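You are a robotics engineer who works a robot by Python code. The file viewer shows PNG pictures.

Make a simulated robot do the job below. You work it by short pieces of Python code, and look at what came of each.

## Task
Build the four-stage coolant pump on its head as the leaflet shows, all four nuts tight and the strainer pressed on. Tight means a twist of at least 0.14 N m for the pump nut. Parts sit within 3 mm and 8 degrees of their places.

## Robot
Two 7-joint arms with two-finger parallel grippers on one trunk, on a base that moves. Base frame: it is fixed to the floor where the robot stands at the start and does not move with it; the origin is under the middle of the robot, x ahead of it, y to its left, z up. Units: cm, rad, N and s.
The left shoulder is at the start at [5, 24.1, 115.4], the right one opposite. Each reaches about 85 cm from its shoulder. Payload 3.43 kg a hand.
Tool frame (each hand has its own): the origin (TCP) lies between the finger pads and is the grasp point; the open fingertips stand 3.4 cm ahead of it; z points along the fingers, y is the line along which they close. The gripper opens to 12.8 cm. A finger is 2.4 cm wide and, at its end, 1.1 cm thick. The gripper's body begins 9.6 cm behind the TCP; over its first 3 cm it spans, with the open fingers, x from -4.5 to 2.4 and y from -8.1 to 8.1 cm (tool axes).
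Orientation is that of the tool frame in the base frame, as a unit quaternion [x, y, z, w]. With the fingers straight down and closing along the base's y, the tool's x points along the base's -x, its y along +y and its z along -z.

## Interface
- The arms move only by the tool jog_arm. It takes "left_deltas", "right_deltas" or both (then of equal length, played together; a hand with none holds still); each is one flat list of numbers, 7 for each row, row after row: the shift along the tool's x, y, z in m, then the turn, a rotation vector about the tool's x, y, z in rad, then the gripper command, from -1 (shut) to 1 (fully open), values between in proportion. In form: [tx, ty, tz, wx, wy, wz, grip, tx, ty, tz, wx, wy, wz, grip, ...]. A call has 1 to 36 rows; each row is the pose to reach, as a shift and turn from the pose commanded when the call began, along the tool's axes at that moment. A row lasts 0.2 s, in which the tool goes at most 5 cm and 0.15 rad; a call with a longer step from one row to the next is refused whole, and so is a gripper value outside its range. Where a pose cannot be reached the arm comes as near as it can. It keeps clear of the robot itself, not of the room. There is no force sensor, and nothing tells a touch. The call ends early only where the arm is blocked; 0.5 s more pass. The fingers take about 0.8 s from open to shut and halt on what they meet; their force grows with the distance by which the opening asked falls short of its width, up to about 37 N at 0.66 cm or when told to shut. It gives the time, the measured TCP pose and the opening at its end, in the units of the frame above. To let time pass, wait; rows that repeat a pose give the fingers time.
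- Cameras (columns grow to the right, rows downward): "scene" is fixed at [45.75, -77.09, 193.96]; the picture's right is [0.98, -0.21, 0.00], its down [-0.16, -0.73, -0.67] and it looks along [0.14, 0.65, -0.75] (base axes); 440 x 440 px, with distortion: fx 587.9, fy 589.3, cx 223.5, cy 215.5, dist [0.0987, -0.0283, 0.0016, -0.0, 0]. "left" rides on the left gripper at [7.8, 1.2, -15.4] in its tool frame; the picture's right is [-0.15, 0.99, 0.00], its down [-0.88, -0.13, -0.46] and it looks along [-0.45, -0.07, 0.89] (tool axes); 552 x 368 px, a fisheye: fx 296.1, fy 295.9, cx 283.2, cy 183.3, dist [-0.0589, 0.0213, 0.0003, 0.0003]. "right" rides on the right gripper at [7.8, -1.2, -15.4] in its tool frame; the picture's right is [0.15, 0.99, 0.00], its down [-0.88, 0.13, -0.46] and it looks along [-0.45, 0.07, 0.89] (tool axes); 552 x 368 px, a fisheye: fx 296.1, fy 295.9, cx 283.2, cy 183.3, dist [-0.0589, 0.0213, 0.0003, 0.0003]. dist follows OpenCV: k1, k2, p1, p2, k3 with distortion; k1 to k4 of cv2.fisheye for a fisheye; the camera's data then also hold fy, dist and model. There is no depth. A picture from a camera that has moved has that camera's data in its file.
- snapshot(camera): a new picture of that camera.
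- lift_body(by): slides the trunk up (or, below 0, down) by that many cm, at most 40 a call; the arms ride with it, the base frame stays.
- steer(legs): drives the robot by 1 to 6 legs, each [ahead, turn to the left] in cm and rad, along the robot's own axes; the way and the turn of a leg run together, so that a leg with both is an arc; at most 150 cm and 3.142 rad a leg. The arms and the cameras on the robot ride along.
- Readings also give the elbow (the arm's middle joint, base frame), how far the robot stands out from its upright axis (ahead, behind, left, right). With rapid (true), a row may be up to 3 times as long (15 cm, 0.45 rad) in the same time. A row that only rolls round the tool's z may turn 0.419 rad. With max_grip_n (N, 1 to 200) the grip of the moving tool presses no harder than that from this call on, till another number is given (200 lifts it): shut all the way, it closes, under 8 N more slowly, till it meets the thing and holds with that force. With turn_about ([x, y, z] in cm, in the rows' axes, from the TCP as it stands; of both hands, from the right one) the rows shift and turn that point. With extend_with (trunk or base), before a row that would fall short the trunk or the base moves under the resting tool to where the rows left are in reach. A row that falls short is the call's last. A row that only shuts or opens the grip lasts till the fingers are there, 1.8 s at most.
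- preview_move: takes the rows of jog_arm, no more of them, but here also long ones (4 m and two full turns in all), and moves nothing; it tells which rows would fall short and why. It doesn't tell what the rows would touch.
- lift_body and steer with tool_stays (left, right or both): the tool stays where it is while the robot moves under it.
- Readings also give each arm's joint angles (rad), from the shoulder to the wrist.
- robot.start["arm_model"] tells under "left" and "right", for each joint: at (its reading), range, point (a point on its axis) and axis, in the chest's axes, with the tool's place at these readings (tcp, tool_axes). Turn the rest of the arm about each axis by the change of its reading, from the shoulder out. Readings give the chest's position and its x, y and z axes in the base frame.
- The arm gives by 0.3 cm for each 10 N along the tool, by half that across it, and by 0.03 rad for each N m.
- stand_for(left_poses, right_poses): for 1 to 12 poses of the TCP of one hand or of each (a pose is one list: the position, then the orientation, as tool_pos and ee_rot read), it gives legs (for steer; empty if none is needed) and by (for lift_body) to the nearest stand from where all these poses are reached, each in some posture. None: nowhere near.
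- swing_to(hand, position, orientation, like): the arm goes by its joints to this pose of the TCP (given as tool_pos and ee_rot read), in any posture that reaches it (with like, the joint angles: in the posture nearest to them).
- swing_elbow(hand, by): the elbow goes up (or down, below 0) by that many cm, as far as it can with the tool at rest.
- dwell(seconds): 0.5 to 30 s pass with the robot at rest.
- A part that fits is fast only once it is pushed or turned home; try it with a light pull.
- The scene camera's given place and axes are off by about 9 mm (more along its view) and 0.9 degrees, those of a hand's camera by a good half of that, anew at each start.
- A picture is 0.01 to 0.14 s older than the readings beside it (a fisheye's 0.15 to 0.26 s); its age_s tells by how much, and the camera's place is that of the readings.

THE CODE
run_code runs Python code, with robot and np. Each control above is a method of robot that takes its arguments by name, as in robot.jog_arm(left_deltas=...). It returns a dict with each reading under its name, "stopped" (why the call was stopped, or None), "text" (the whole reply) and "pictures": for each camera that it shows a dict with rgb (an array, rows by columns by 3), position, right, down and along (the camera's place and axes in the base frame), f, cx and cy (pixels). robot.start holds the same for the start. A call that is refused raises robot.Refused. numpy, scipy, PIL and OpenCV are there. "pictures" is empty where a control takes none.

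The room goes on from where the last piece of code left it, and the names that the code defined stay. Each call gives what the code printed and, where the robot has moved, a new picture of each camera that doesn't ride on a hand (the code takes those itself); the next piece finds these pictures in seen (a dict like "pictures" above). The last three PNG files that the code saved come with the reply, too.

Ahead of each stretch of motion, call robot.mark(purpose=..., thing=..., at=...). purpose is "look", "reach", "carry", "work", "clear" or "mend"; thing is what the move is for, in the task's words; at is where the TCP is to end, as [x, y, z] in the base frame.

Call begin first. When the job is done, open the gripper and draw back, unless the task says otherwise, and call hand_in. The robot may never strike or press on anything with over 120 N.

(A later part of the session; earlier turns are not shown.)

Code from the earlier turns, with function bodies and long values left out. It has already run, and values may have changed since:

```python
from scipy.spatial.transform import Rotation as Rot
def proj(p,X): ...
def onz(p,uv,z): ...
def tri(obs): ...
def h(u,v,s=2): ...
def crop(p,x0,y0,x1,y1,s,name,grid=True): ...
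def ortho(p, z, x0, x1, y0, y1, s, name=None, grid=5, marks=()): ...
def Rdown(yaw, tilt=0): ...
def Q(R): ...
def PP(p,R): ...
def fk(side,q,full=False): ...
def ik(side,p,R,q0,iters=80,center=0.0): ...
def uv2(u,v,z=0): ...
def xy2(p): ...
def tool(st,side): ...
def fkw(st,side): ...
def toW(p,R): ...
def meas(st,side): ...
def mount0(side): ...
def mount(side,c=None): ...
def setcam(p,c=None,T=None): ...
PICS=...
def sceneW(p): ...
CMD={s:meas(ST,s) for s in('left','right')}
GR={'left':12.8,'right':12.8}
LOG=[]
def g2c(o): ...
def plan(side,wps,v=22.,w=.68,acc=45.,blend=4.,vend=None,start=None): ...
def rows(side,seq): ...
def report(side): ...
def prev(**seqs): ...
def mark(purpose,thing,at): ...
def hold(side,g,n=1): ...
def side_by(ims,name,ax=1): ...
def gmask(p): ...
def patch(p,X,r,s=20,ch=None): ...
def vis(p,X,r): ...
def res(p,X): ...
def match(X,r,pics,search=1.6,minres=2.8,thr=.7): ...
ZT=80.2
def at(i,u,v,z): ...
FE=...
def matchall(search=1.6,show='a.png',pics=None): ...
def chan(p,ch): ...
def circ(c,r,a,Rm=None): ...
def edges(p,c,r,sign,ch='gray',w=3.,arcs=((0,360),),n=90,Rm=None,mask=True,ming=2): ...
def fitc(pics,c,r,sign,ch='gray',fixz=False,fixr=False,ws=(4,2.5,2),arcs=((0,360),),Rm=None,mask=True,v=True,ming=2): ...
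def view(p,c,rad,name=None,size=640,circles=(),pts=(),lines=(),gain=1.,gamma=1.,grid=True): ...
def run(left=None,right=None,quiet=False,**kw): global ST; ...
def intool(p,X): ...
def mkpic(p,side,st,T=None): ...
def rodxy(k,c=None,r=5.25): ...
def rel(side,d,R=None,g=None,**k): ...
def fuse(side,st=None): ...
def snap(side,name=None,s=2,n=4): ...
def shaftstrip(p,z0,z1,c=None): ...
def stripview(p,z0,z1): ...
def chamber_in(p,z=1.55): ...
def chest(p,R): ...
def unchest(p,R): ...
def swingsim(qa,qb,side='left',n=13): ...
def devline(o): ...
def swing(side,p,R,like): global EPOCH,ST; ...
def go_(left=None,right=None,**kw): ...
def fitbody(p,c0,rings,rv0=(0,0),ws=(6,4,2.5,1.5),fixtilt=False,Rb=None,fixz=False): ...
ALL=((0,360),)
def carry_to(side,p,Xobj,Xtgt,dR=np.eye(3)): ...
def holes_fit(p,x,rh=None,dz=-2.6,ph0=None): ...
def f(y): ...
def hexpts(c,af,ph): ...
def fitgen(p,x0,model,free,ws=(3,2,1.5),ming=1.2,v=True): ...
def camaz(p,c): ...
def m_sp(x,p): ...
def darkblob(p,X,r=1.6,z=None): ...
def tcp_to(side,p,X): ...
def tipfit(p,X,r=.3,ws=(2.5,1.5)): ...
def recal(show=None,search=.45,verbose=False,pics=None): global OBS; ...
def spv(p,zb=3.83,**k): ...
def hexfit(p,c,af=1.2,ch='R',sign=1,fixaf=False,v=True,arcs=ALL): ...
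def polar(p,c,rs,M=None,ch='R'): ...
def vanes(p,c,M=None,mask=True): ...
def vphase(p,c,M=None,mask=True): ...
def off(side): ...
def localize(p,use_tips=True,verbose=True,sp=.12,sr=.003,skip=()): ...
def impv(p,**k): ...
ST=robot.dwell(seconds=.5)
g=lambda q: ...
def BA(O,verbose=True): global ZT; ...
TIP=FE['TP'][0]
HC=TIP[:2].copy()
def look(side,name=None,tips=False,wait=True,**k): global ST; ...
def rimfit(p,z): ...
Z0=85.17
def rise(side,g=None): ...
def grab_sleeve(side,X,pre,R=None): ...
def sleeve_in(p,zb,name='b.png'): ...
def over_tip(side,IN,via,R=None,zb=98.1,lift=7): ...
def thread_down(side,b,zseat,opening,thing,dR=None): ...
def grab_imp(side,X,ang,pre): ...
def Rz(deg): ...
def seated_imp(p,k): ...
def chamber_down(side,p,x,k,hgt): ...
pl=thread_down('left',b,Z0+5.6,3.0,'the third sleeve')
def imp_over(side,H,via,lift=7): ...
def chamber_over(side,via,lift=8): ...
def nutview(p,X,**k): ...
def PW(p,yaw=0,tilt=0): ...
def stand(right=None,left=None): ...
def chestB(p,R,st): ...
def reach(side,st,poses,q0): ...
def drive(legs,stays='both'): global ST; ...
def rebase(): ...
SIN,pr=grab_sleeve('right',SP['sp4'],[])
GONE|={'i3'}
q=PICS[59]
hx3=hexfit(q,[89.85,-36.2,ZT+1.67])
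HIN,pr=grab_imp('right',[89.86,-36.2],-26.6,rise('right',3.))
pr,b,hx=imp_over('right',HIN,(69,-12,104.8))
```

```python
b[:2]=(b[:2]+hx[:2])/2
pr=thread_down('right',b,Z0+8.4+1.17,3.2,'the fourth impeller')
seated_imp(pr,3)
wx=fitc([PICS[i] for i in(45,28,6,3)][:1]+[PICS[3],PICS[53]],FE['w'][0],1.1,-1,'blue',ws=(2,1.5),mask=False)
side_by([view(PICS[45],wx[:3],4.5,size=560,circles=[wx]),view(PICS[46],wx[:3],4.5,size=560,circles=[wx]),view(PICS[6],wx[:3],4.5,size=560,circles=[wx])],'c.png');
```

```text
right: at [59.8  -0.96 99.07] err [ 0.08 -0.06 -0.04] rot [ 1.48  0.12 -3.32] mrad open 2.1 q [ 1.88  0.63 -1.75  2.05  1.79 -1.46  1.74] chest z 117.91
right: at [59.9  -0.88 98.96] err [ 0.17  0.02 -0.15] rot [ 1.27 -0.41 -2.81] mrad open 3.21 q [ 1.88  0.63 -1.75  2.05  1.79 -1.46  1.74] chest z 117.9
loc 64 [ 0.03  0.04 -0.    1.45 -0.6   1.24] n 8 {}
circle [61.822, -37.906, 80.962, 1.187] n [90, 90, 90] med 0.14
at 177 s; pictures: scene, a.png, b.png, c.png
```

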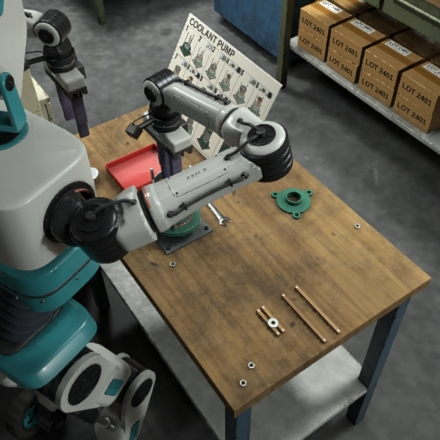

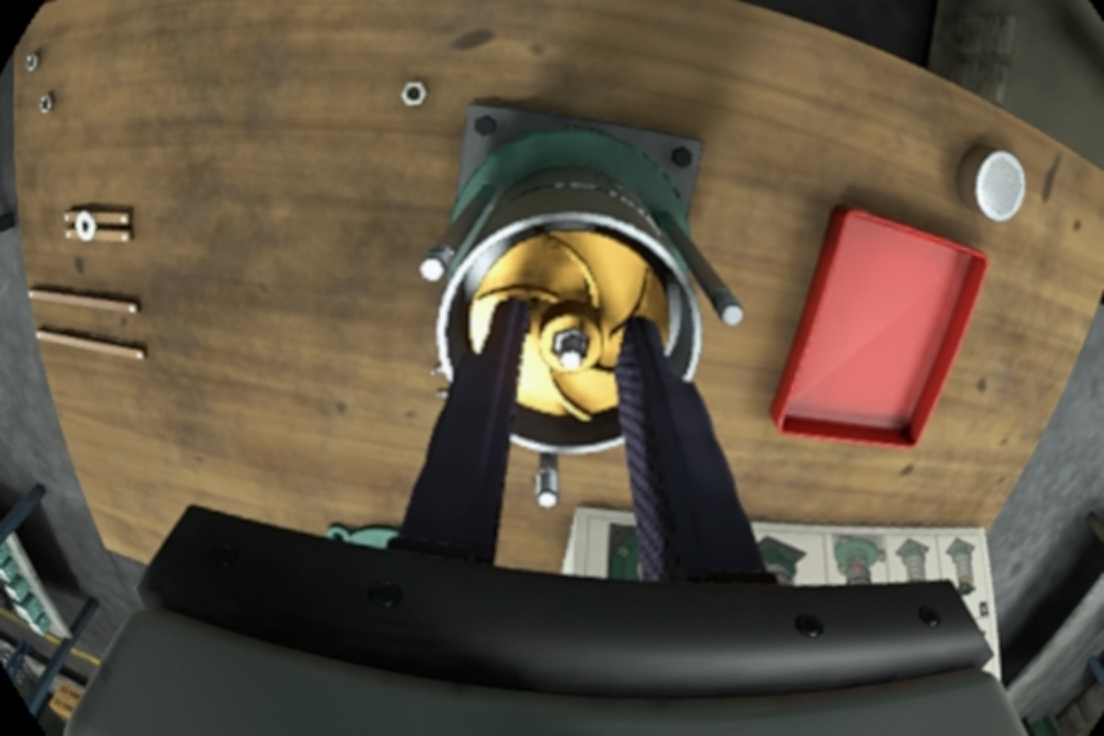

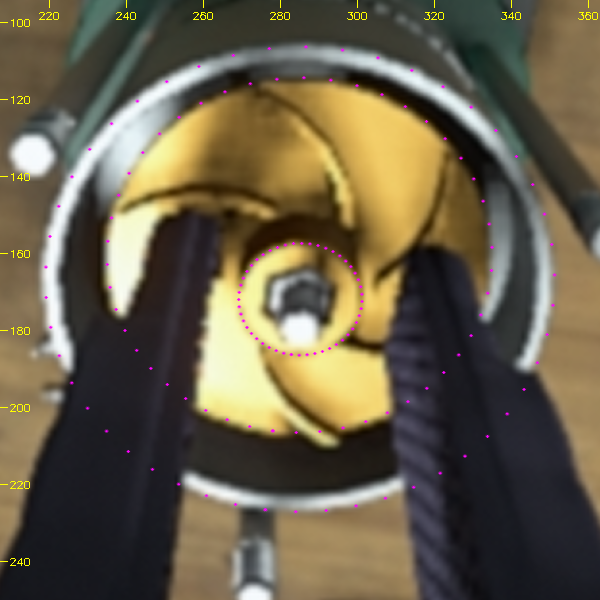

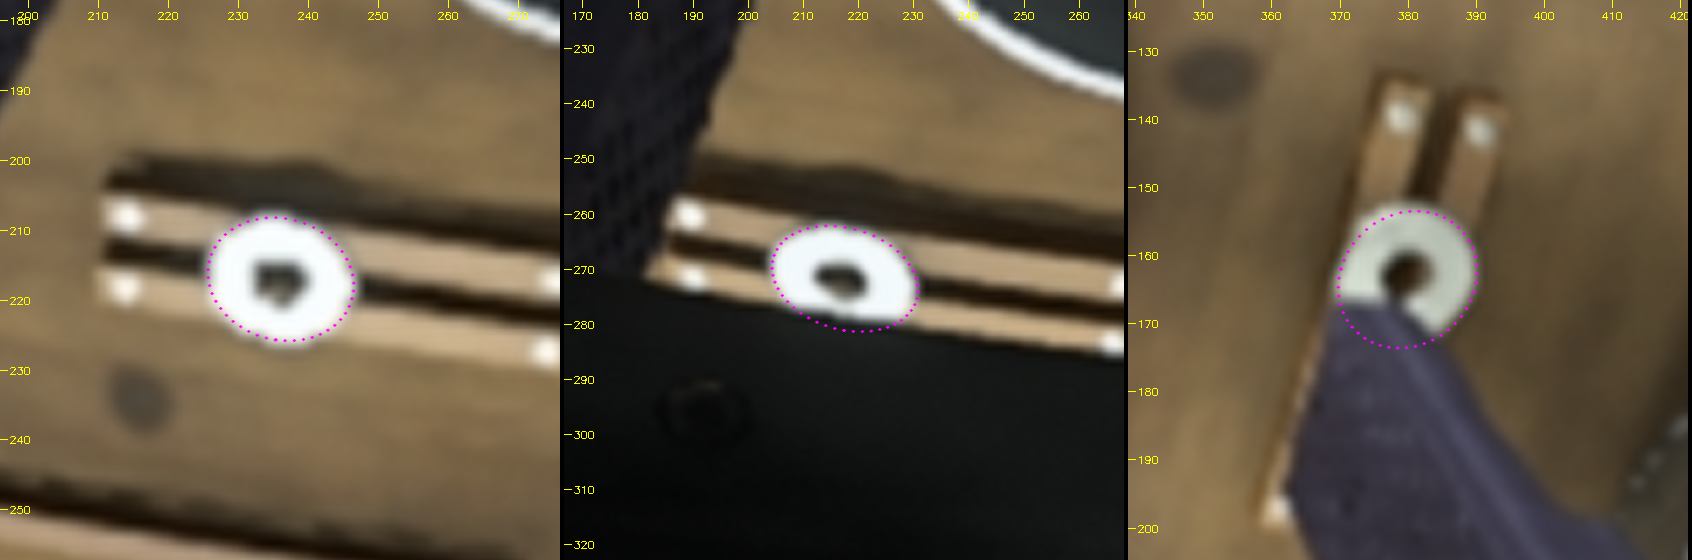

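```python
tg=np.array([wx[0],wx[1],86.5])-off('right')
c=CMD['right'][0]
mark('reach','the washer',(wx[0],wx[1],83.8))
go_(right=plan('right',[((c[0],c[1],102),None,3.2,12),((c[0],c[1],104.5),None,3.2),((62.5,-24,102),Rdown(np.radians(55)),3.6),(tg+[0,0,5],Rdown(np.radians(90)),3.6),(tg,None,3.6,12)],blend=3),max_grip_n=200)
pr=look('right','a.png')
wx=fitc([pr],wx[:3],1.18,-1,'blue',ws=(3,1.5),mask=False,fixz=True); wh=fitc([pr],wx[:3],.43,1,'blue',ws=(3,1.5),mask=False,fixz=True)
ortho(pr,80.65,58.5,65.5,-42,-33,100,'b.png',grid=.5);
```

```text
right: at [ 61.86 -37.99  86.49] err [ 0.13 -0.11 -0.04] rot [-1.43  1.8  -4.02] mrad open 3.62 q [ 1.73  1.86 -1.98  2.15  1.39 -1.38 -0.9 ] chest z 118.2
loc 65 [-0.03 -0.02 -0.09  0.07  0.36  1.49] n 7 {'k1': [-0.7, 0.8]}
circle [61.856, -37.956, 80.962, 1.157] n [90] med 0.11
circle [61.862, -37.957, 80.962, 0.439] n [90] med 0.1
at 181 s; pictures: scene, a.png, b.png
```

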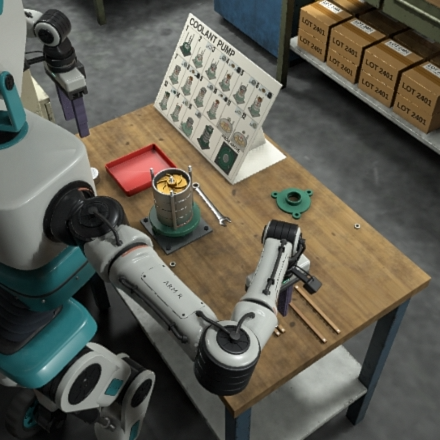

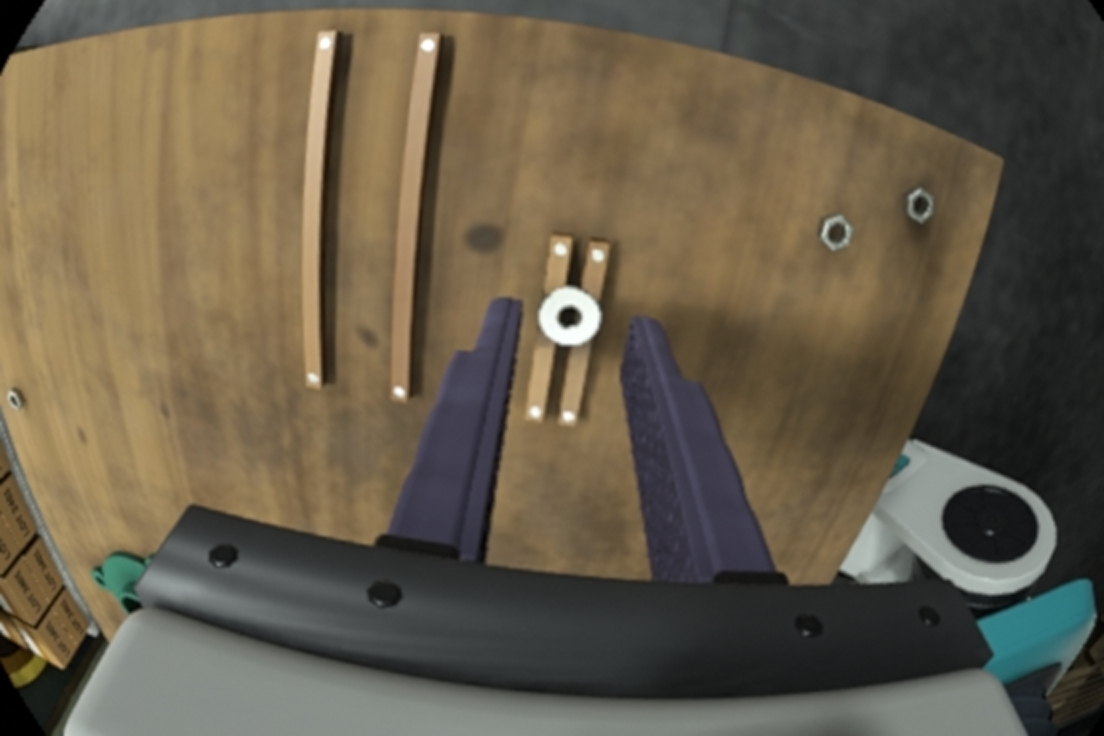

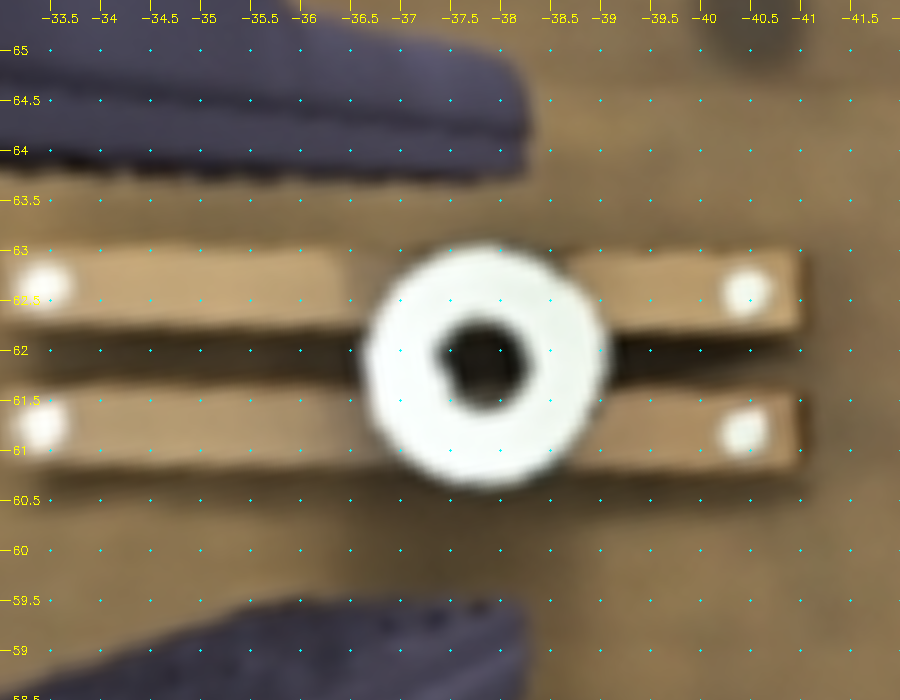

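```python
tg=tcp_to('right',pr,[61.91,-37.93,80.36+3.39]); R90=Rdown(np.radians(89.6))
mark('reach','the washer',tg)
go_(right=plan('right',[(tg+[0,0,1.2],R90,3.3),(tg,None,3.2,5)],blend=.5))
go_(right=hold('right',0),max_grip_n=20); GONE|={'w'}
p=look('right',wait=False); t,R=p['T']
w0=fitc([p],[t[0],t[1],80.85],.44,1,'blue',ws=(3,1.5),mask=False,fixz=True); print(intool(p,w0),t)
view(p,w0[:3],2.5,'b.png',circles=[w0,[*w0[:3],1.18]]);
```

```text
right: at [ 62.01 -37.85  83.76] err [ 0.17 -0.02 -0.1 ] rot [ 0.38  2.19 -6.05] mrad open 3.21 q [ 1.68  1.82 -2.05  2.11  1.35 -1.28 -0.88] chest z 118.2
right: at [ 62.01 -37.85  83.77] err [ 0.17 -0.02 -0.1 ] rot [ 0.34  2.23 -6.05] mrad open 2.31 q [ 1.68  1.82 -2.05  2.11  1.35 -1.28 -0.88] chest z 118.2
loc 66 [ 0.   -0.02 -0.1   0.49 -1.1   3.49] n 4 {}
circle [61.947, -37.9, 80.85, 0.445] n [90] med 0.1
[0.02 0.02 2.85] [ 61.97 -37.88  83.7 ]
at 184 s; pictures: scene, b.png
```

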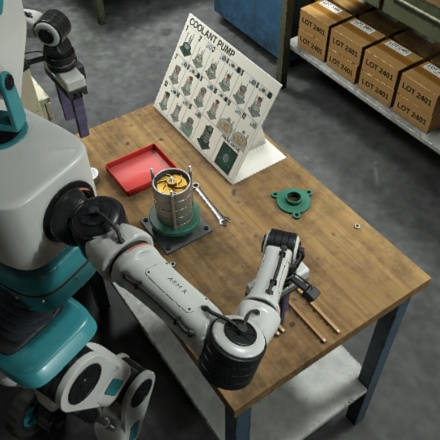

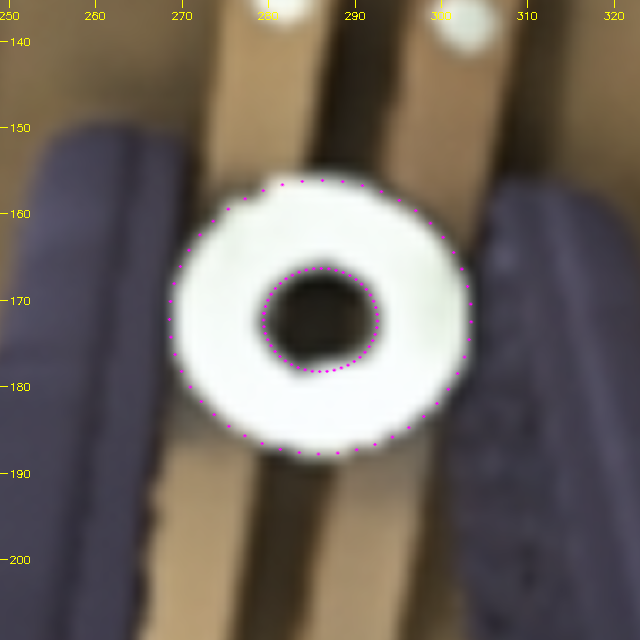

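```python
WIN=np.array([.02,.02,3.05]); c=CMD['right'][0]; R=Rdown(0); tg=np.array([*HC,98.15])-R@WIN-off('right')
mark('carry','the washer',(*HC,99.5))
go_(right=plan('right',[(c+[0,0,1],None,None,4),(c+[0,0,9],None,None),((62,-14,104),Rdown(np.radians(15)),None),(tg+[0,0,2.3],R,None),(tg,None,None,6)],blend=3))
pr=look('right','a.png',tips=True); t,R=pr['T']
def m_w(x,p):
    M=Rot.from_rotvec([0,x[3],0]).as_matrix(); return [(x[:3],1.18,-1,'blue',((-55,55),(125,235)),M),(x[:3],.445,0,'gray',ALL,M)]
xw=fitgen(pr,np.r_[t+R@[.02,.02,2.85],0],m_w,[0,1,3]); print(intool(pr,xw),np.degrees(xw[3]))
view(pr,xw[:3],2.5,'b.png',circles=[[*m[0],m[1],m[5]] for m in m_w(xw,pr)]+[[*TIP,.3]]);
```

```text
right: at [ 59.68  -0.95 101.07] err [-0.01 -0.05 -0.18] rot [ 0.6  -0.8  -5.07] mrad open 2.31 q [ 1.91  0.63 -1.72  2.04  1.84 -1.5   1.73] chest z 117.88
loc 67 [0.03 0.05 0.   1.95 0.71 0.85] n 10 {'R0': [0.1, -0.1], 'R1': [0.1, 0.0], 'R2': [-0.2, 0.1]}
fit [59.768, -0.919, 98.294, 0.005] n [49, 72] med 0.29
[-0.   -0.03  2.85] 0.28975576581204143
at 189 s; pictures: scene, a.png, b.png
```

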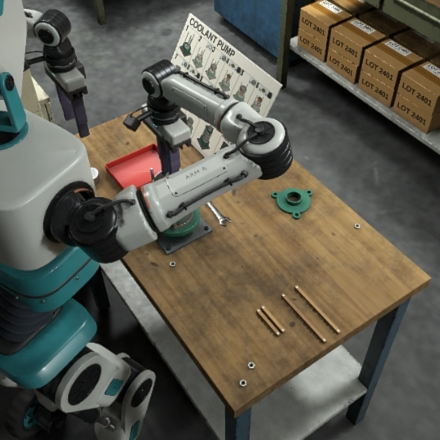

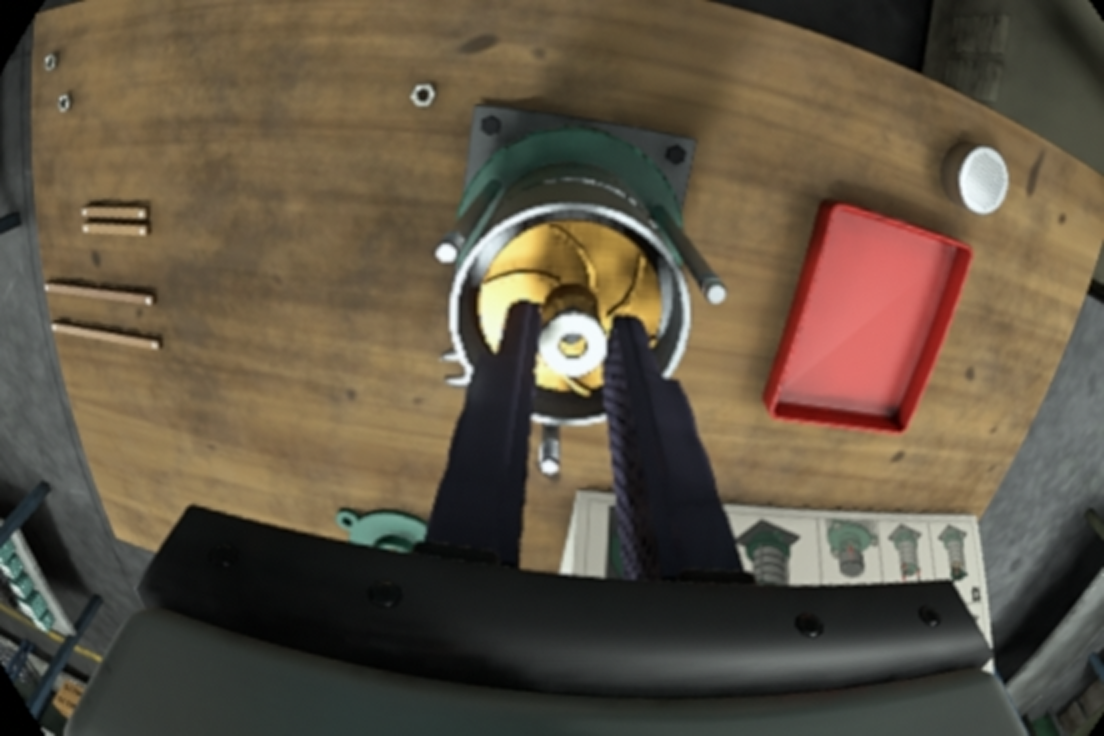

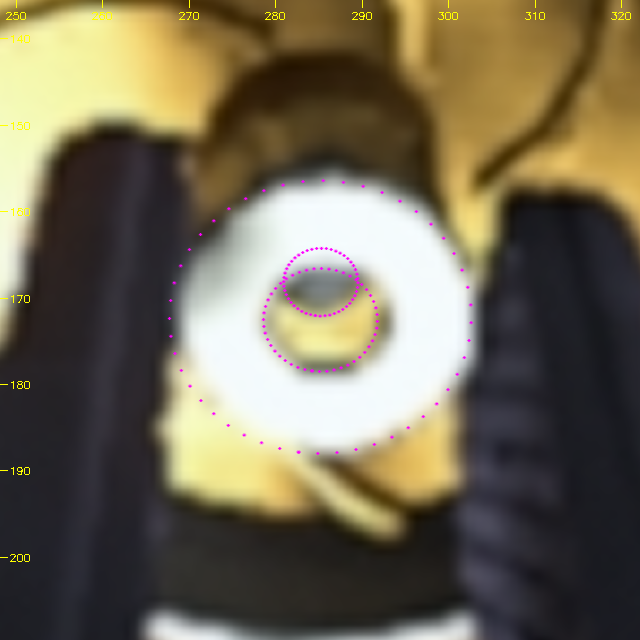

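```python
b=pr['T'][0]+pr['T'][1]@WIN; print(b)
go_(right=plan('right',[(CMD['right'][0]+np.r_[HC-b[:2],-.25],None,None,2),(CMD['right'][0]+np.r_[HC-b[:2],96.45-b[2]],None,None,2.5)],blend=.1))
mark('clear','the washer',(*HC,104))
go_(right=hold('right',3.4))
pr=look('right','a.png',wait=False,tips=('R1','R2'))
xw=fitc([pr],[*HC,96.57],1.18,-1,'blue',ws=(3,1.5),mask=False,fixr=True)
view(pr,xw[:3],2.5,'b.png',circles=[xw,[*TIP,.3]])
def nutfit(p,X,z,v=True,arcs=ALL):
    return hexfit(p,[X[0],X[1],z],af=1.3,ch='blue',sign=-1,v=v,arcs=arcs)
for n,ids in(('n3',(55,54,57,64,27,41)),('n1',(45,65,6)),('n2',(45,65,6)),('n4',(14,6,62,59))):
    for i in ids:
        if vis(PICS[i],FE[n][0],.7):
            hc=fitc([PICS[i]],[*FE[n][0][:2],ZT+.65],.38,1,'blue',fixz=True,mask=False,v=False,ws=(3,2)); print(n,i,hc[:2],end=' '); nutfit(PICS[i],hc,ZT+.62)
```

```text
[59.75 -0.87 98.09]
right: at [59.76 -1.04 99.5 ] err [ 0.05 -0.1  -0.1 ] rot [-1.1  -2.59 -3.54] mrad open 2.31 q [ 1.88  0.63 -1.74  2.05  1.8  -1.48  1.74] chest z 117.88
right: at [59.78 -1.06 99.51] err [ 0.07 -0.12 -0.09] rot [-0.81 -2.49 -5.5 ] mrad open 3.41 q [ 1.88  0.63 -1.74  2.05  1.8  -1.48  1.74] chest z 117.88
loc 68 [0.05 0.07 0.   1.1  0.1  1.47] n 10 {'k2': [-0.1, -2.9], 'R1': [-0.0, 0.1], 'R2': [0.0, -0.0]}
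circle [60.003, -0.883, 96.021, 1.18] n [90] med 0.19
n3 55 [ 52.53 -10.96] hex [52.544, -10.954, 1.306] corner -21.7 n 90 med 0.006
n3 54 [ 52.56 -10.9 ] hex [52.561, -10.906, 1.331] corner -23.0 n 90 med 0.014
n3 57 [ 52.56 -10.91] hex [52.564, -10.916, 1.332] corner -21.0 n 90 med 0.008
n3 64 [ 52.55 -10.92] hex [52.552, -10.927, 1.332] corner -22.6 n 90 med 0.009
n3 27 [ 52.56 -10.91] hex [52.562, -10.936, 1.297] corner -20.9 n 90 med 0.019
n3 41 [ 52.56 -10.89] hex [52.568, -10.899, 1.303] corner -22.4 n 90 med 0.018
n1 65 [ 51.94 -43.11] hex [51.929, -43.116, 1.299] corner 27.4 n 90 med 0.009
n1 6 [ 51.95 -43.12] hex [51.948, -43.115, 1.354] corner -27.1 n 90 med 0.012
n2 45 [ 48.16 -45.22] hex [48.175, -45.231, 1.336] corner -9.3 n 90 med 0.009
n2 65 [ 48.22 -45.26] hex [48.222, -45.247, 1.32] corner -13.1 n 90 med 0.012
n2 6 [ 48.26 -45.25] hex [48.249, -45.257, 1.339] corner -12.9 n 90 med 0.013
n4 62 [ 97.07 -27.77] hex [97.076, -27.763, 1.303] corner -13.5 n 90 med 0.013
at 191 s; pictures: scene, a.png, b.png
```

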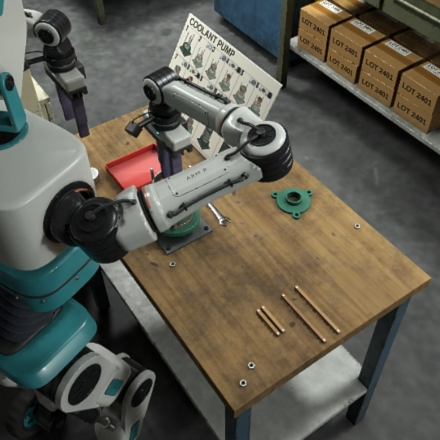

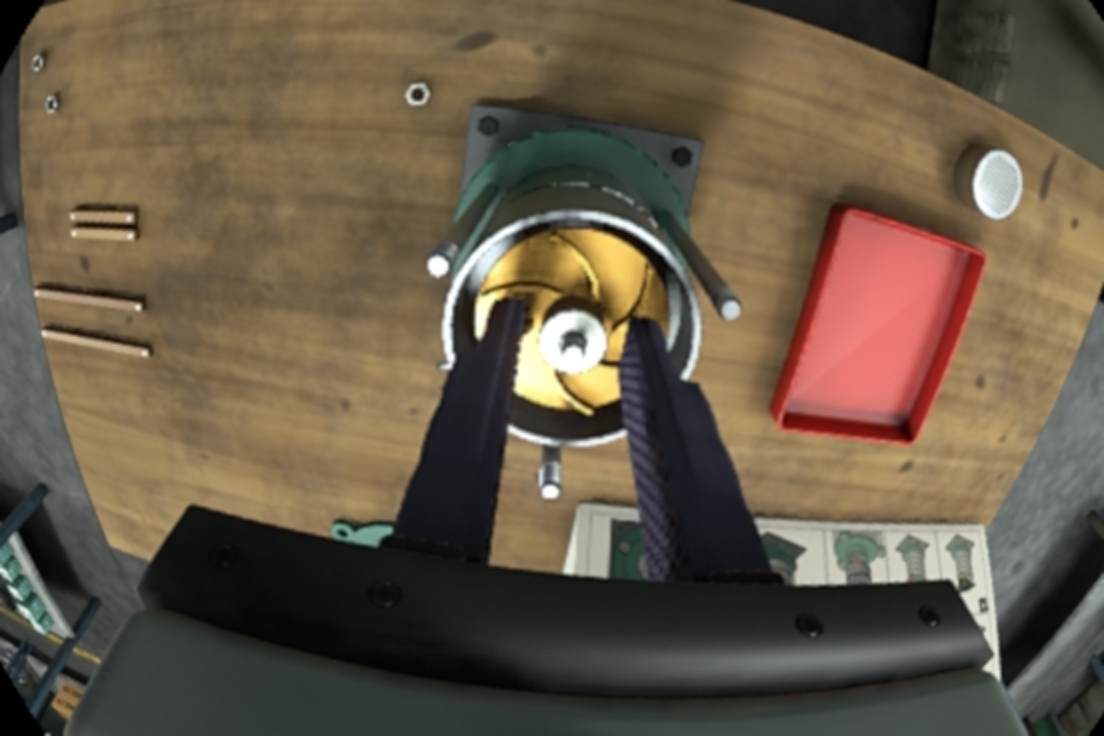

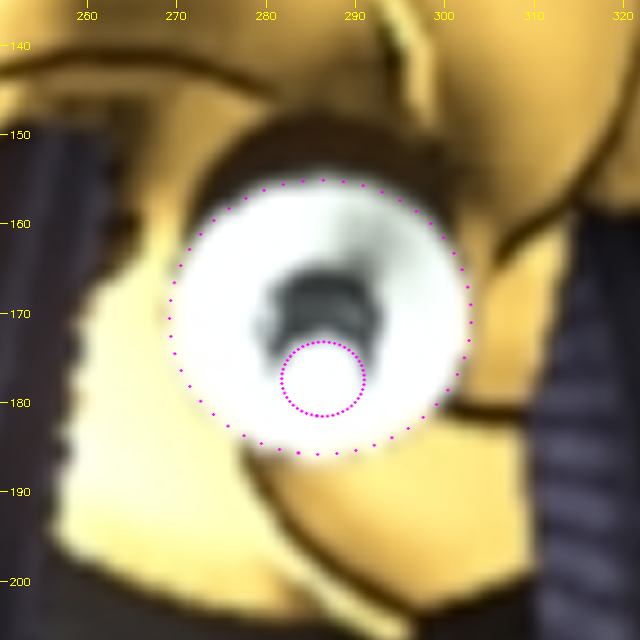

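```python
NUT={'n3':(52.555,-10.925,-22.),'n1':(51.94,-43.115,29.),'n2':(48.21,-45.24,-12.),'n4':(97.05,-27.77,-13.5)}
q=PICS[59]; ears=[fitc([q,PICS[58],PICS[14]][:1],onz(q,uv,80.8),.43,0,'gray',fixz=True,mask=False,ws=(3,2)) for uv in(h(797,523),h(946,387),h(767,354))]
CV=np.mean([e[:2] for e in ears],0); print(CV,[np.degrees(np.arctan2(e[1]-CV[1],e[0]-CV[0])) for e in ears])
c=CMD['right'][0]
sr=plan('right',[((c[0],c[1],102),None,3.4,12),((c[0],c[1],104.5),None,3.4),((78,-11,103),None,6),((CV[0],CV[1],91),None,6.5)],blend=3)
X=NUT['n3']; tg=np.array([X[0],X[1],86.])-off('left'); Rn=Rdown(np.radians(38))
sl_=hold('left',7,4)+plan('left',[((50.5,-4,103),Rdown(np.radians(30)),3.5),(tg+[0,0,10],Rn,3.),(tg,None,3.,12)],blend=3)
mark('reach','the pump nut (left hand); the cover (right hand)',(X[0],X[1],83.5))
go_(left=sl_,right=sr,max_grip_n=200); print(ST['text'].split('\n')[-2:])
pl=look('left','a.png'); pr=look('right','b.png',wait=False)
hc=fitc([pl],[X[0],X[1],ZT+.65],.38,1,'blue',fixz=True,mask=False,ws=(3,2)); hx=nutfit(pl,hc,ZT+.62); print(pl['T'][0])
view(pl,hx[:3],2.5,'c.png',lines=[hexpts(hx[:3],hx[3],np.radians(hx[4]))]);
```

```text
circle [94.838, -11.887, 80.8, 0.446] n [90] med 0.13
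circle [87.13, -7.273, 80.8, 0.429] n [90] med 0.08
circle [86.989, -16.22, 80.8, 0.47] n [90] med 0.11
[ 89.65 -11.79] [np.float64(-1.0342179352633498), np.float64(119.15845015982572), np.float64(-121.03008977136822)]
Traceback (most recent call last):
  File "code90", line 10, in <module>
    go_(left=sl_,right=sr,max_grip_n=200); print(ST['text'].split('\n')[-2:])
    ~~~^^^^^^^^^^^^^^^^^^^^^^^^^^^^^^^^^^
  File "code32", line 6, in go_
    if 'every row is in reach' not in t: raise RuntimeError('preview: '+t)
                                         ^^^^^^^^^^^^^^^^^^^^^^^^^^^^^^^^^
RuntimeError: preview: left hand would fall short: row 15, 16, 17, 18, 19, 20 (row 15: the arm would meet the robot's body; short by 2.5 cm and 0.035 rad; no clear posture reaches the last pose from here; it does with the tool turned by [-0.122, -0.227, 0.0] rad about the base axes; with extend_with the robot looks for a place from which the rows are in reach)
at 191 s; pictures: scene
```

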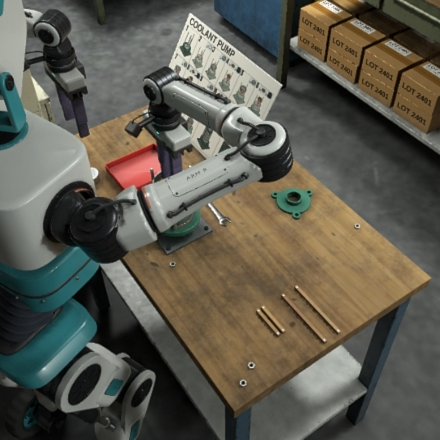

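```python
def pv(side,seq,**kw):
    idx=np.unique(np.round(np.linspace(0,len(seq)-1,min(len(seq),36))).astype(int)); return robot.preview_move(**{side+'_deltas':rows(side,[seq[i] for i in idx])})['text']
c=CMD['right'][0]
for n,yaw in(('n3',38),('n1',-31),('n1',29),('n1',89),('n2',48),('n2',-12),('n2',108)):
    X=NUT[n]; tg=np.array([X[0],X[1],83.45]); 
    print(n,yaw,'flat err',(yaw+90-(X[2]+30)+30)%60-30,pv('right',plan('right',[((c[0],c[1],104.5),None,3.4),(tg+[0,0,17],Rdown(np.radians(yaw)),3.),(tg,None,3.)],blend=3)))
```

```text
n3 38 flat err 0.0 every row is in reach
n1 -31 flat err 0.0 every row is in reach
n1 29 flat err 0.0 every row is in reach
n1 89 flat err 0.0 every row is in reach
n2 48 flat err 0.0 right hand would fall short: row 8, 9, 10, 11, 12, 13, 14, 15, 16, 17, 18 (row 8: joint 4 at its end (1 is at the shoulder); short by 3.3 cm and 0.052 rad; another posture of the arm reaches the last pose; with extend_with the robot looks for a place from which the rows are in reach)
n2 -12 flat err 0.0 right hand would fall short: row 8, 9, 10, 11, 12, 13, 14, 15, 16, 17, 18 (row 8: joint 4 at its end (1 is at the shoulder); short by 3.3 cm and 0.017 rad; another posture of the arm reaches the last pose; with extend_with the robot looks for a place from which the rows are in reach)
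n2 108 flat err 0.0 right hand would fall short: row 10, 11, 12, 13, 14, 15, 16, 17, 18, 19, 20, 21, 22 (row 10: joint 4 at its end (1 is at the shoulder); short by 3.2 cm and 0.122 rad; another posture of the arm reaches the last pose; with extend_with the robot looks for a place from which the rows are in reach)
at 191 s; pictures: scene
```

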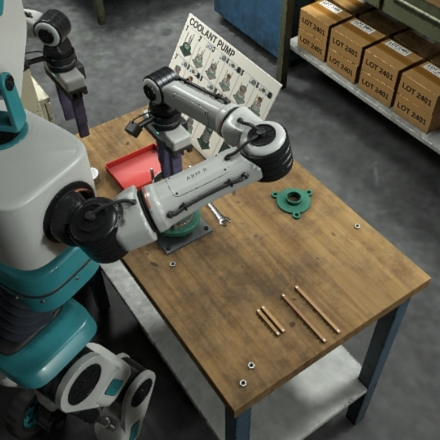

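```python
X=NUT['n1']; tg=np.array([X[0],X[1],85.6])-off('right'); Rn=Rdown(np.radians(89))
mark('reach','the pump nut',(X[0],X[1],83.5))
go_(right=plan('right',[((c[0],c[1],102),None,3.4,12),((c[0],c[1],104.5),None,3.4),((62,-26,102),Rdown(np.radians(55)),3.2),(tg+[1.5,0,7],Rn,3.),(tg+[0,0,2],Rn,3.,12),(tg,None,3.,8)],blend=3),max_grip_n=200); print(ST['text'].split('\n')[-2:])
pr=look('right','a.png')
hc=fitc([pr],[X[0],X[1],ZT+.65],.38,1,'blue',fixz=True,mask=False,ws=(3,2)); hx=nutfit(pr,hc,ZT+.62); print(pr['T'][0])
view(pr,hx[:3],2.5,'c.png',lines=[hexpts(hx[:3],hx[3],np.radians(hx[4]))]);
```

```text
right: at [ 51.7  -43.13  85.48] err [-0.15 -0.05 -0.18] rot [ 1.48 -0.78 -2.92] mrad open 3.01 q [ 1.79  2.33 -2.02  2.32  1.27 -1.47 -1.16] chest z 117.9
['chest position: [19.87, 5.32, 117.9]', 'chest axes: [[0.7334, 0.6798, 0.0], [-0.6798, 0.7334, 0.0], [0.0, 0.0, 1.0]]']
loc 69 [ 0.    0.04  0.02  0.77  0.12 -0.1 ] n 2 {}
circle [51.825, -43.074, 80.599, 0.406] n [90] med 0.1
hex [51.82, -43.066, 1.32] corner -29.8 n 90 med 0.011
[ 51.84 -43.08  85.56]
at 195 s; pictures: scene, a.png, c.png
```

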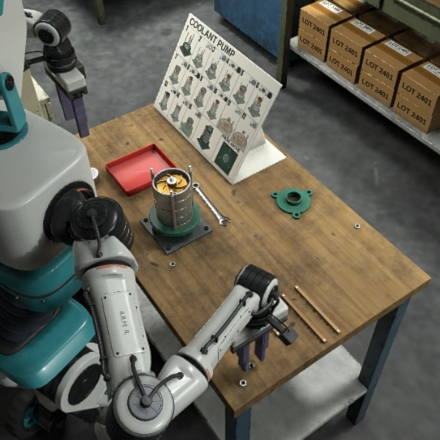

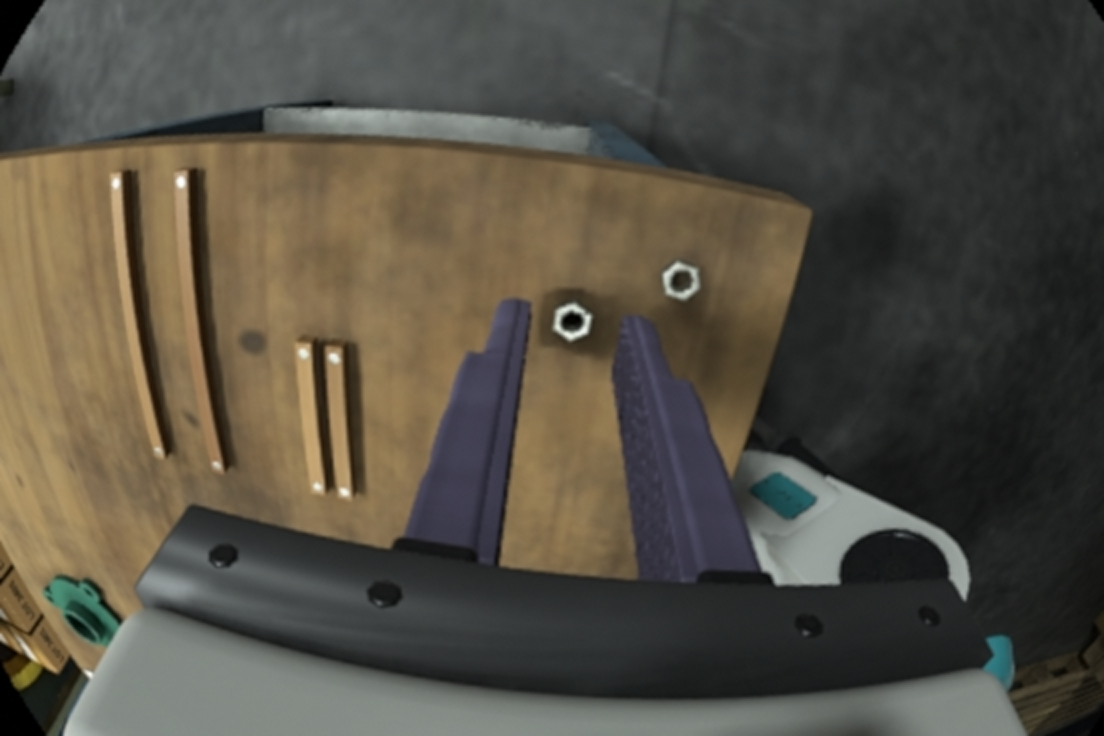

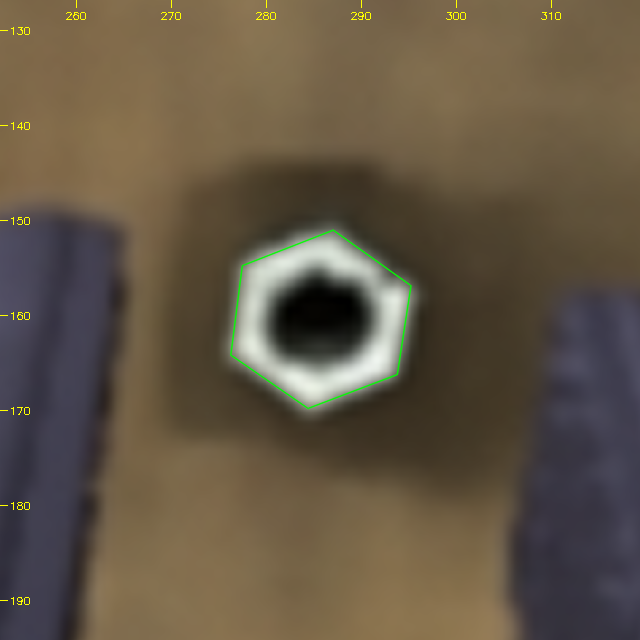

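```python
def nut_in(p,ztop,name='b.png'):
    t,R=p['T']; c=t+R@[0,0,ztop]
    hc=fitc([p],c,.4,1,'blue',fixz=True,mask=False,ws=(3,2),v=False); hx=hexfit(p,[hc[0],hc[1],c[2]-.03],af=1.3,ch='blue',sign=-1,v=False)
    print('hole in tool',intool(p,hc),'r %.2f'%hc[3],'hex in tool',intool(p,hx),'af %.2f'%hx[3],'corner',round(hx[4],1))
    view(p,hx[:3],2.,name,size=500,lines=[hexpts(hx[:3],hx[3],np.radians(hx[4]))],circles=[hc]); return (intool(p,hc)+intool(p,hx))/2
go_(right=rel('right',(-.02,.01,-2.07),R=Rdown(np.radians(90)),g=2.6,v=5))
go_(right=hold('right',0),max_grip_n=30); GONE|={'n1'}
pr=look('right',wait=False); HN=pr['T'][0][2]-ZT; print('bottom in tool',HN)
NIN=nut_in(pr,HN-.65)
```

```text
right: at [ 51.87 -43.07  83.48] err [ 0.04 -0.01 -0.11] rot [ 2.87 -1.36 -5.19] mrad open 2.62 q [ 1.82  2.32 -2.12  2.29  1.2  -1.41 -1.18] chest z 118.42
right: at [ 51.84 -43.05  83.45] err [ 0.01  0.01 -0.14] rot [ 3.24 -0.44 -5.02] mrad open 1.22 q [ 1.82  2.32 -2.12  2.29  1.2  -1.41 -1.18] chest z 118.42
loc 70 [-0.04  0.02 -0.01  0.73  0.84 -0.61] n 2 {}
bottom in tool 3.5313012793545653
hole in tool [0.04 0.03 2.88] r 0.41 hex in tool [0.02 0.01 2.91] af 1.30 corner -29.2
at 198 s; pictures: scene, b.png
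```

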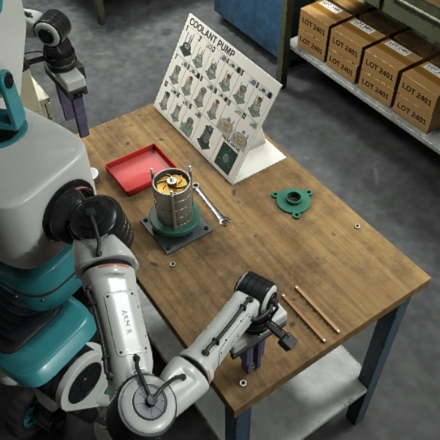

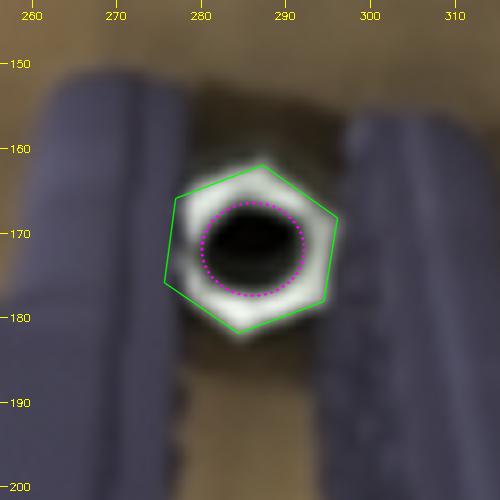

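```python
def RY(deg): return Rdown(np.radians(deg))
NB=np.array([NIN[0],NIN[1],HN]); c=CMD['right'][0]; R=RY(240); tg=np.array([*HC,98.0])-R@NB-off('right')
mark('carry','the pump nut',tg)
go_(right=plan('right',[(c+[0,0,1.5],None,None,8),(c+[1.5,0,8],RY(105),None),((62,-24,103),RY(165),None),(tg+[0,0,2.3],R,None),(tg,None,None,6)],blend=3)); print(ST['text'].split('\n')[-3:])
pr=look('right','a.png',tips=True)
NIN=nut_in(pr,HN-.65); b=pr['T'][0]+pr['T'][1]@[NIN[0],NIN[1],HN]; print(b,HC)
print([l for l in LOG[-1][2]['text'].split('\n') if 'allow' in l])
```

```text
right: at [ 59.76  -0.96 101.4 ] err [ 0.09 -0.07 -0.2 ] rot [-1.29 -6.04 -6.33] mrad open 1.22 q [ 1.8   0.64 -1.6   2.04  1.78 -1.58 -2.43] chest z 118.41
['stands out: [44.8, 28.0, 52.0, 46.7]', 'chest position: [20.11, 5.43, 118.41]', 'chest axes: [[0.7334, 0.6798, 0.0], [-0.6798, 0.7334, 0.0], [0.0, 0.0, 1.0]]']
loc 71 [-0.01  0.1   0.01 -1.91 -0.16 -2.53] n 8 {'k6': [0.7, -1.0], 'R0': [-0.0, -0.2], 'R1': [-0.0, -0.0]}
hole in tool [ 0.14 -0.01  2.88] r 0.49 hex in tool [0.11 0.06 2.91] af 1.20 corner -1.9
[59.84 -0.75 97.97] [59.77 -0.91]
["right joints allow a turn about the tool's z of: [5.934, -0.524]"]
at 203 s; pictures: scene, a.png, b.png
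```

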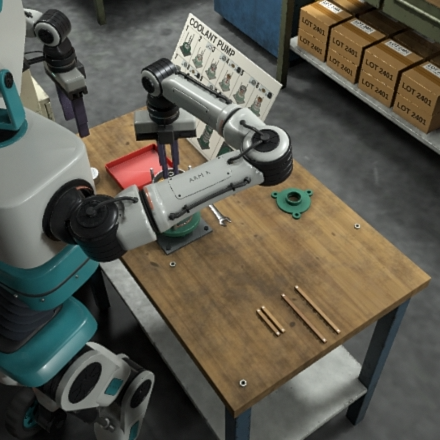

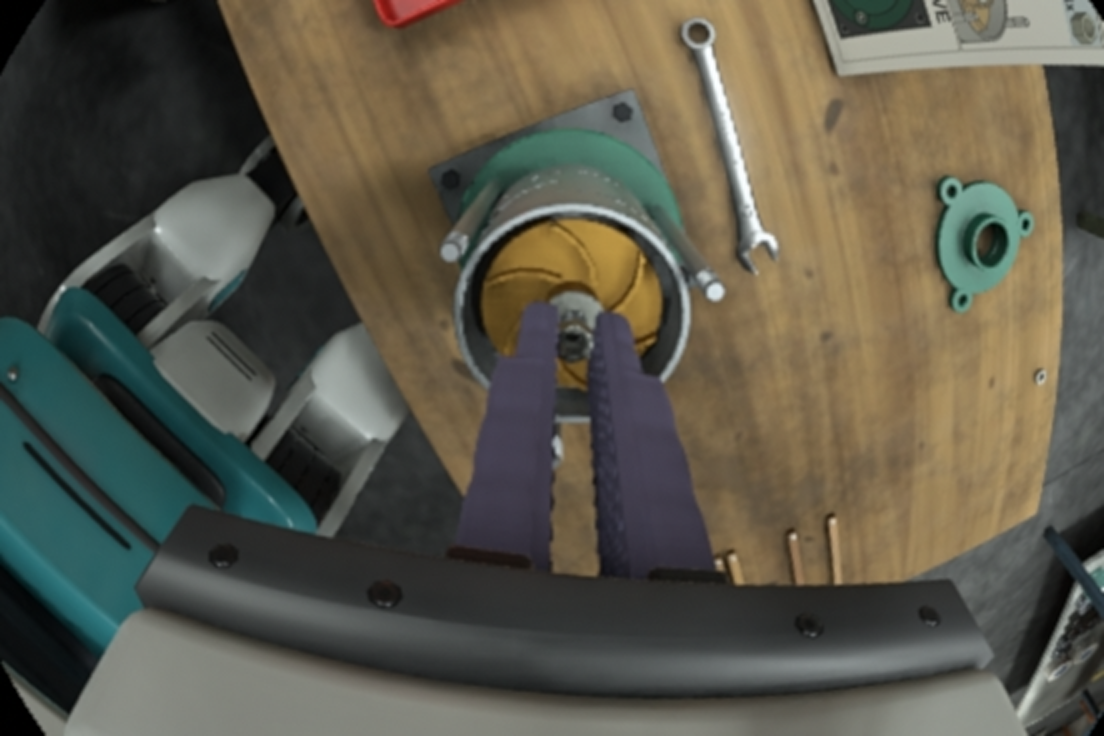

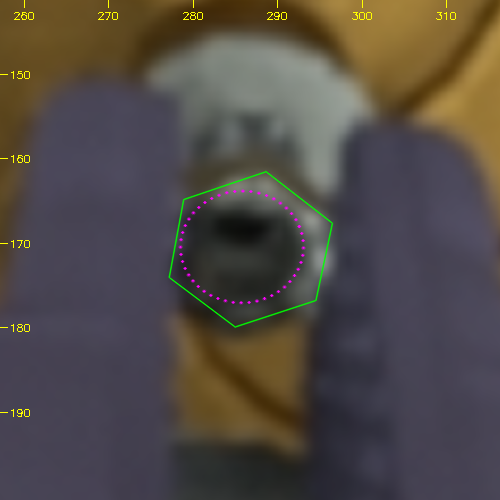

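```python
b=pr['T'][0]+pr['T'][1]@NB; print(b)
c=CMD['right'][0]; d=np.r_[HC-b[:2],0]
go_(right=plan('right',[(c+d+[0,0,-.2],None,None,1.5),(c+d+[0,0,97.33-b[2]],None,None,1.5)],blend=.1))
pr=look('right','a.png',tips=True); print(pr['T'][0]+pr['T'][1]@NB)
def nutv(p,C,zb,**k):
    t,R=p['T']; yw=np.arctan2(-R[1,0],-R[0,0]); return view(p,[*C,zb+.4],2.,lines=[hexpts([*C,zb+.62],1.3,yw)],circles=[[*C,k.pop('zt',97.57),.3]],size=k.pop('size',500),**k)
b=pr['T'][0]+pr['T'][1]@NB; nutv(pr,HC,b[2],name='b.png',gain=1.6);
```

```text
[59.78 -0.83 97.97]
right: at [ 59.78  -0.98 100.83] err [ 0.13 -0.02 -0.13] rot [-1.64 -6.06 -6.52] mrad open 1.22 q [ 1.79  0.64 -1.61  2.05  1.76 -1.57 -2.42] chest z 118.41
loc 72 [-0.04  0.08  0.01 -1.27 -0.69 -1.77] n 8 {'k6': [0.8, -1.2], 'R0': [-0.1, -0.2], 'R1': [0.0, 0.1]}
[59.76 -0.92 97.33]
at 205 s; pictures: scene, a.png, b.png
```

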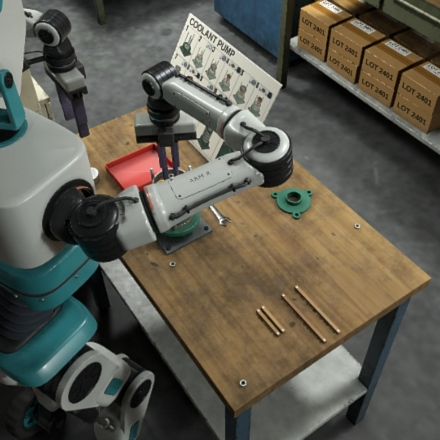

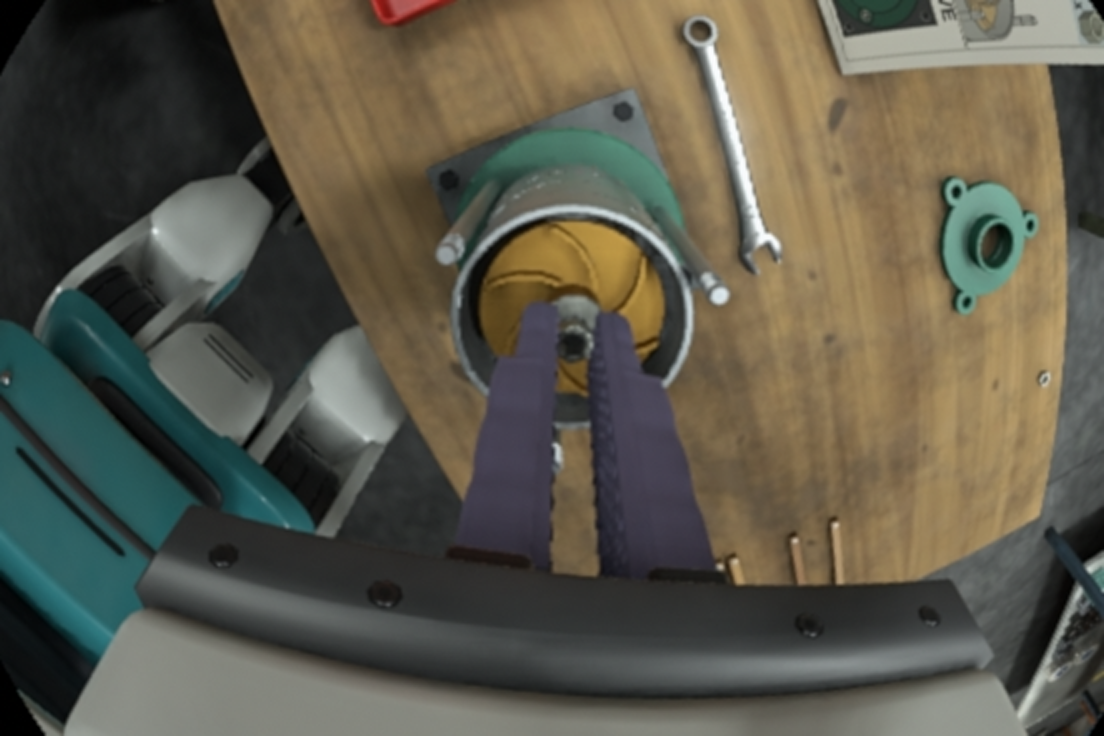

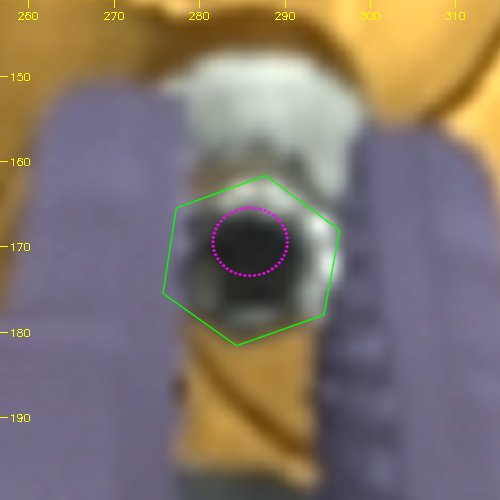

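```python
YAW={'right':240.}
def rollseq(side,deg,dz=0.,g=None,step=.3,start=None,ease=True):
    p0,R0,g0=(CMD[side][0],CMD[side][1],GR[side]) if start is None else start; g=g0 if g is None else g; A=np.radians(abs(deg))
    n=int(np.ceil(A/step))+(1 if ease else 0); w=np.ones(n)
    if ease and n>2: w[0]=w[-1]=.5
    s=np.cumsum(w)/w.sum()
    return [(p0+[0,0,dz*k],R0@Rot.from_rotvec([0,0,-np.radians(deg)*k]).as_matrix(),g) for k in s]
mark('work','the pump nut',CMD['right'][0]-[0,0,.25])
sq=rollseq('right',-300,-.25,step=.25); print(len(sq),pv('right',sq))
try: go_(right=sq)
except robot.Refused as e: print('refused',e)
pr=look('right','a.png',tips=True); b=pr['T'][0]+pr['T'][1]@NB; print(b); nutv(pr,HC,b[2],name='b.png',gain=1.3);
```

```text
22 right hand would fall short: row 14, 15, 16, 17, 18, 19, 20, 21, 22 (row 14: joint 7 at its end (1 is at the shoulder); short by 0.1 cm and 2.304 rad; another posture of the arm reaches the last pose; with extend_with the robot looks for a place from which the rows are in reach)
Traceback (most recent call last):
  File "code96", line 11, in <module>
    try: go_(right=sq)
         ~~~^^^^^^^^^^
  File "code32", line 6, in go_
    if 'every row is in reach' not in t: raise RuntimeError('preview: '+t)
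                                         ^^^^^^^^^^^^^^^^^^^^^^^^^^^^^^^^^
RuntimeError: preview: right hand would fall short: row 14, 15, 16, 17, 18, 19, 20, 21, 22 (row 14: joint 7 at its end (1 is at the shoulder); short by 0.1 cm and 2.304 rad; another posture of the arm reaches the last pose; with extend_with the robot looks for a place from which the rows are in reach)
at 205 s; pictures: scene
```

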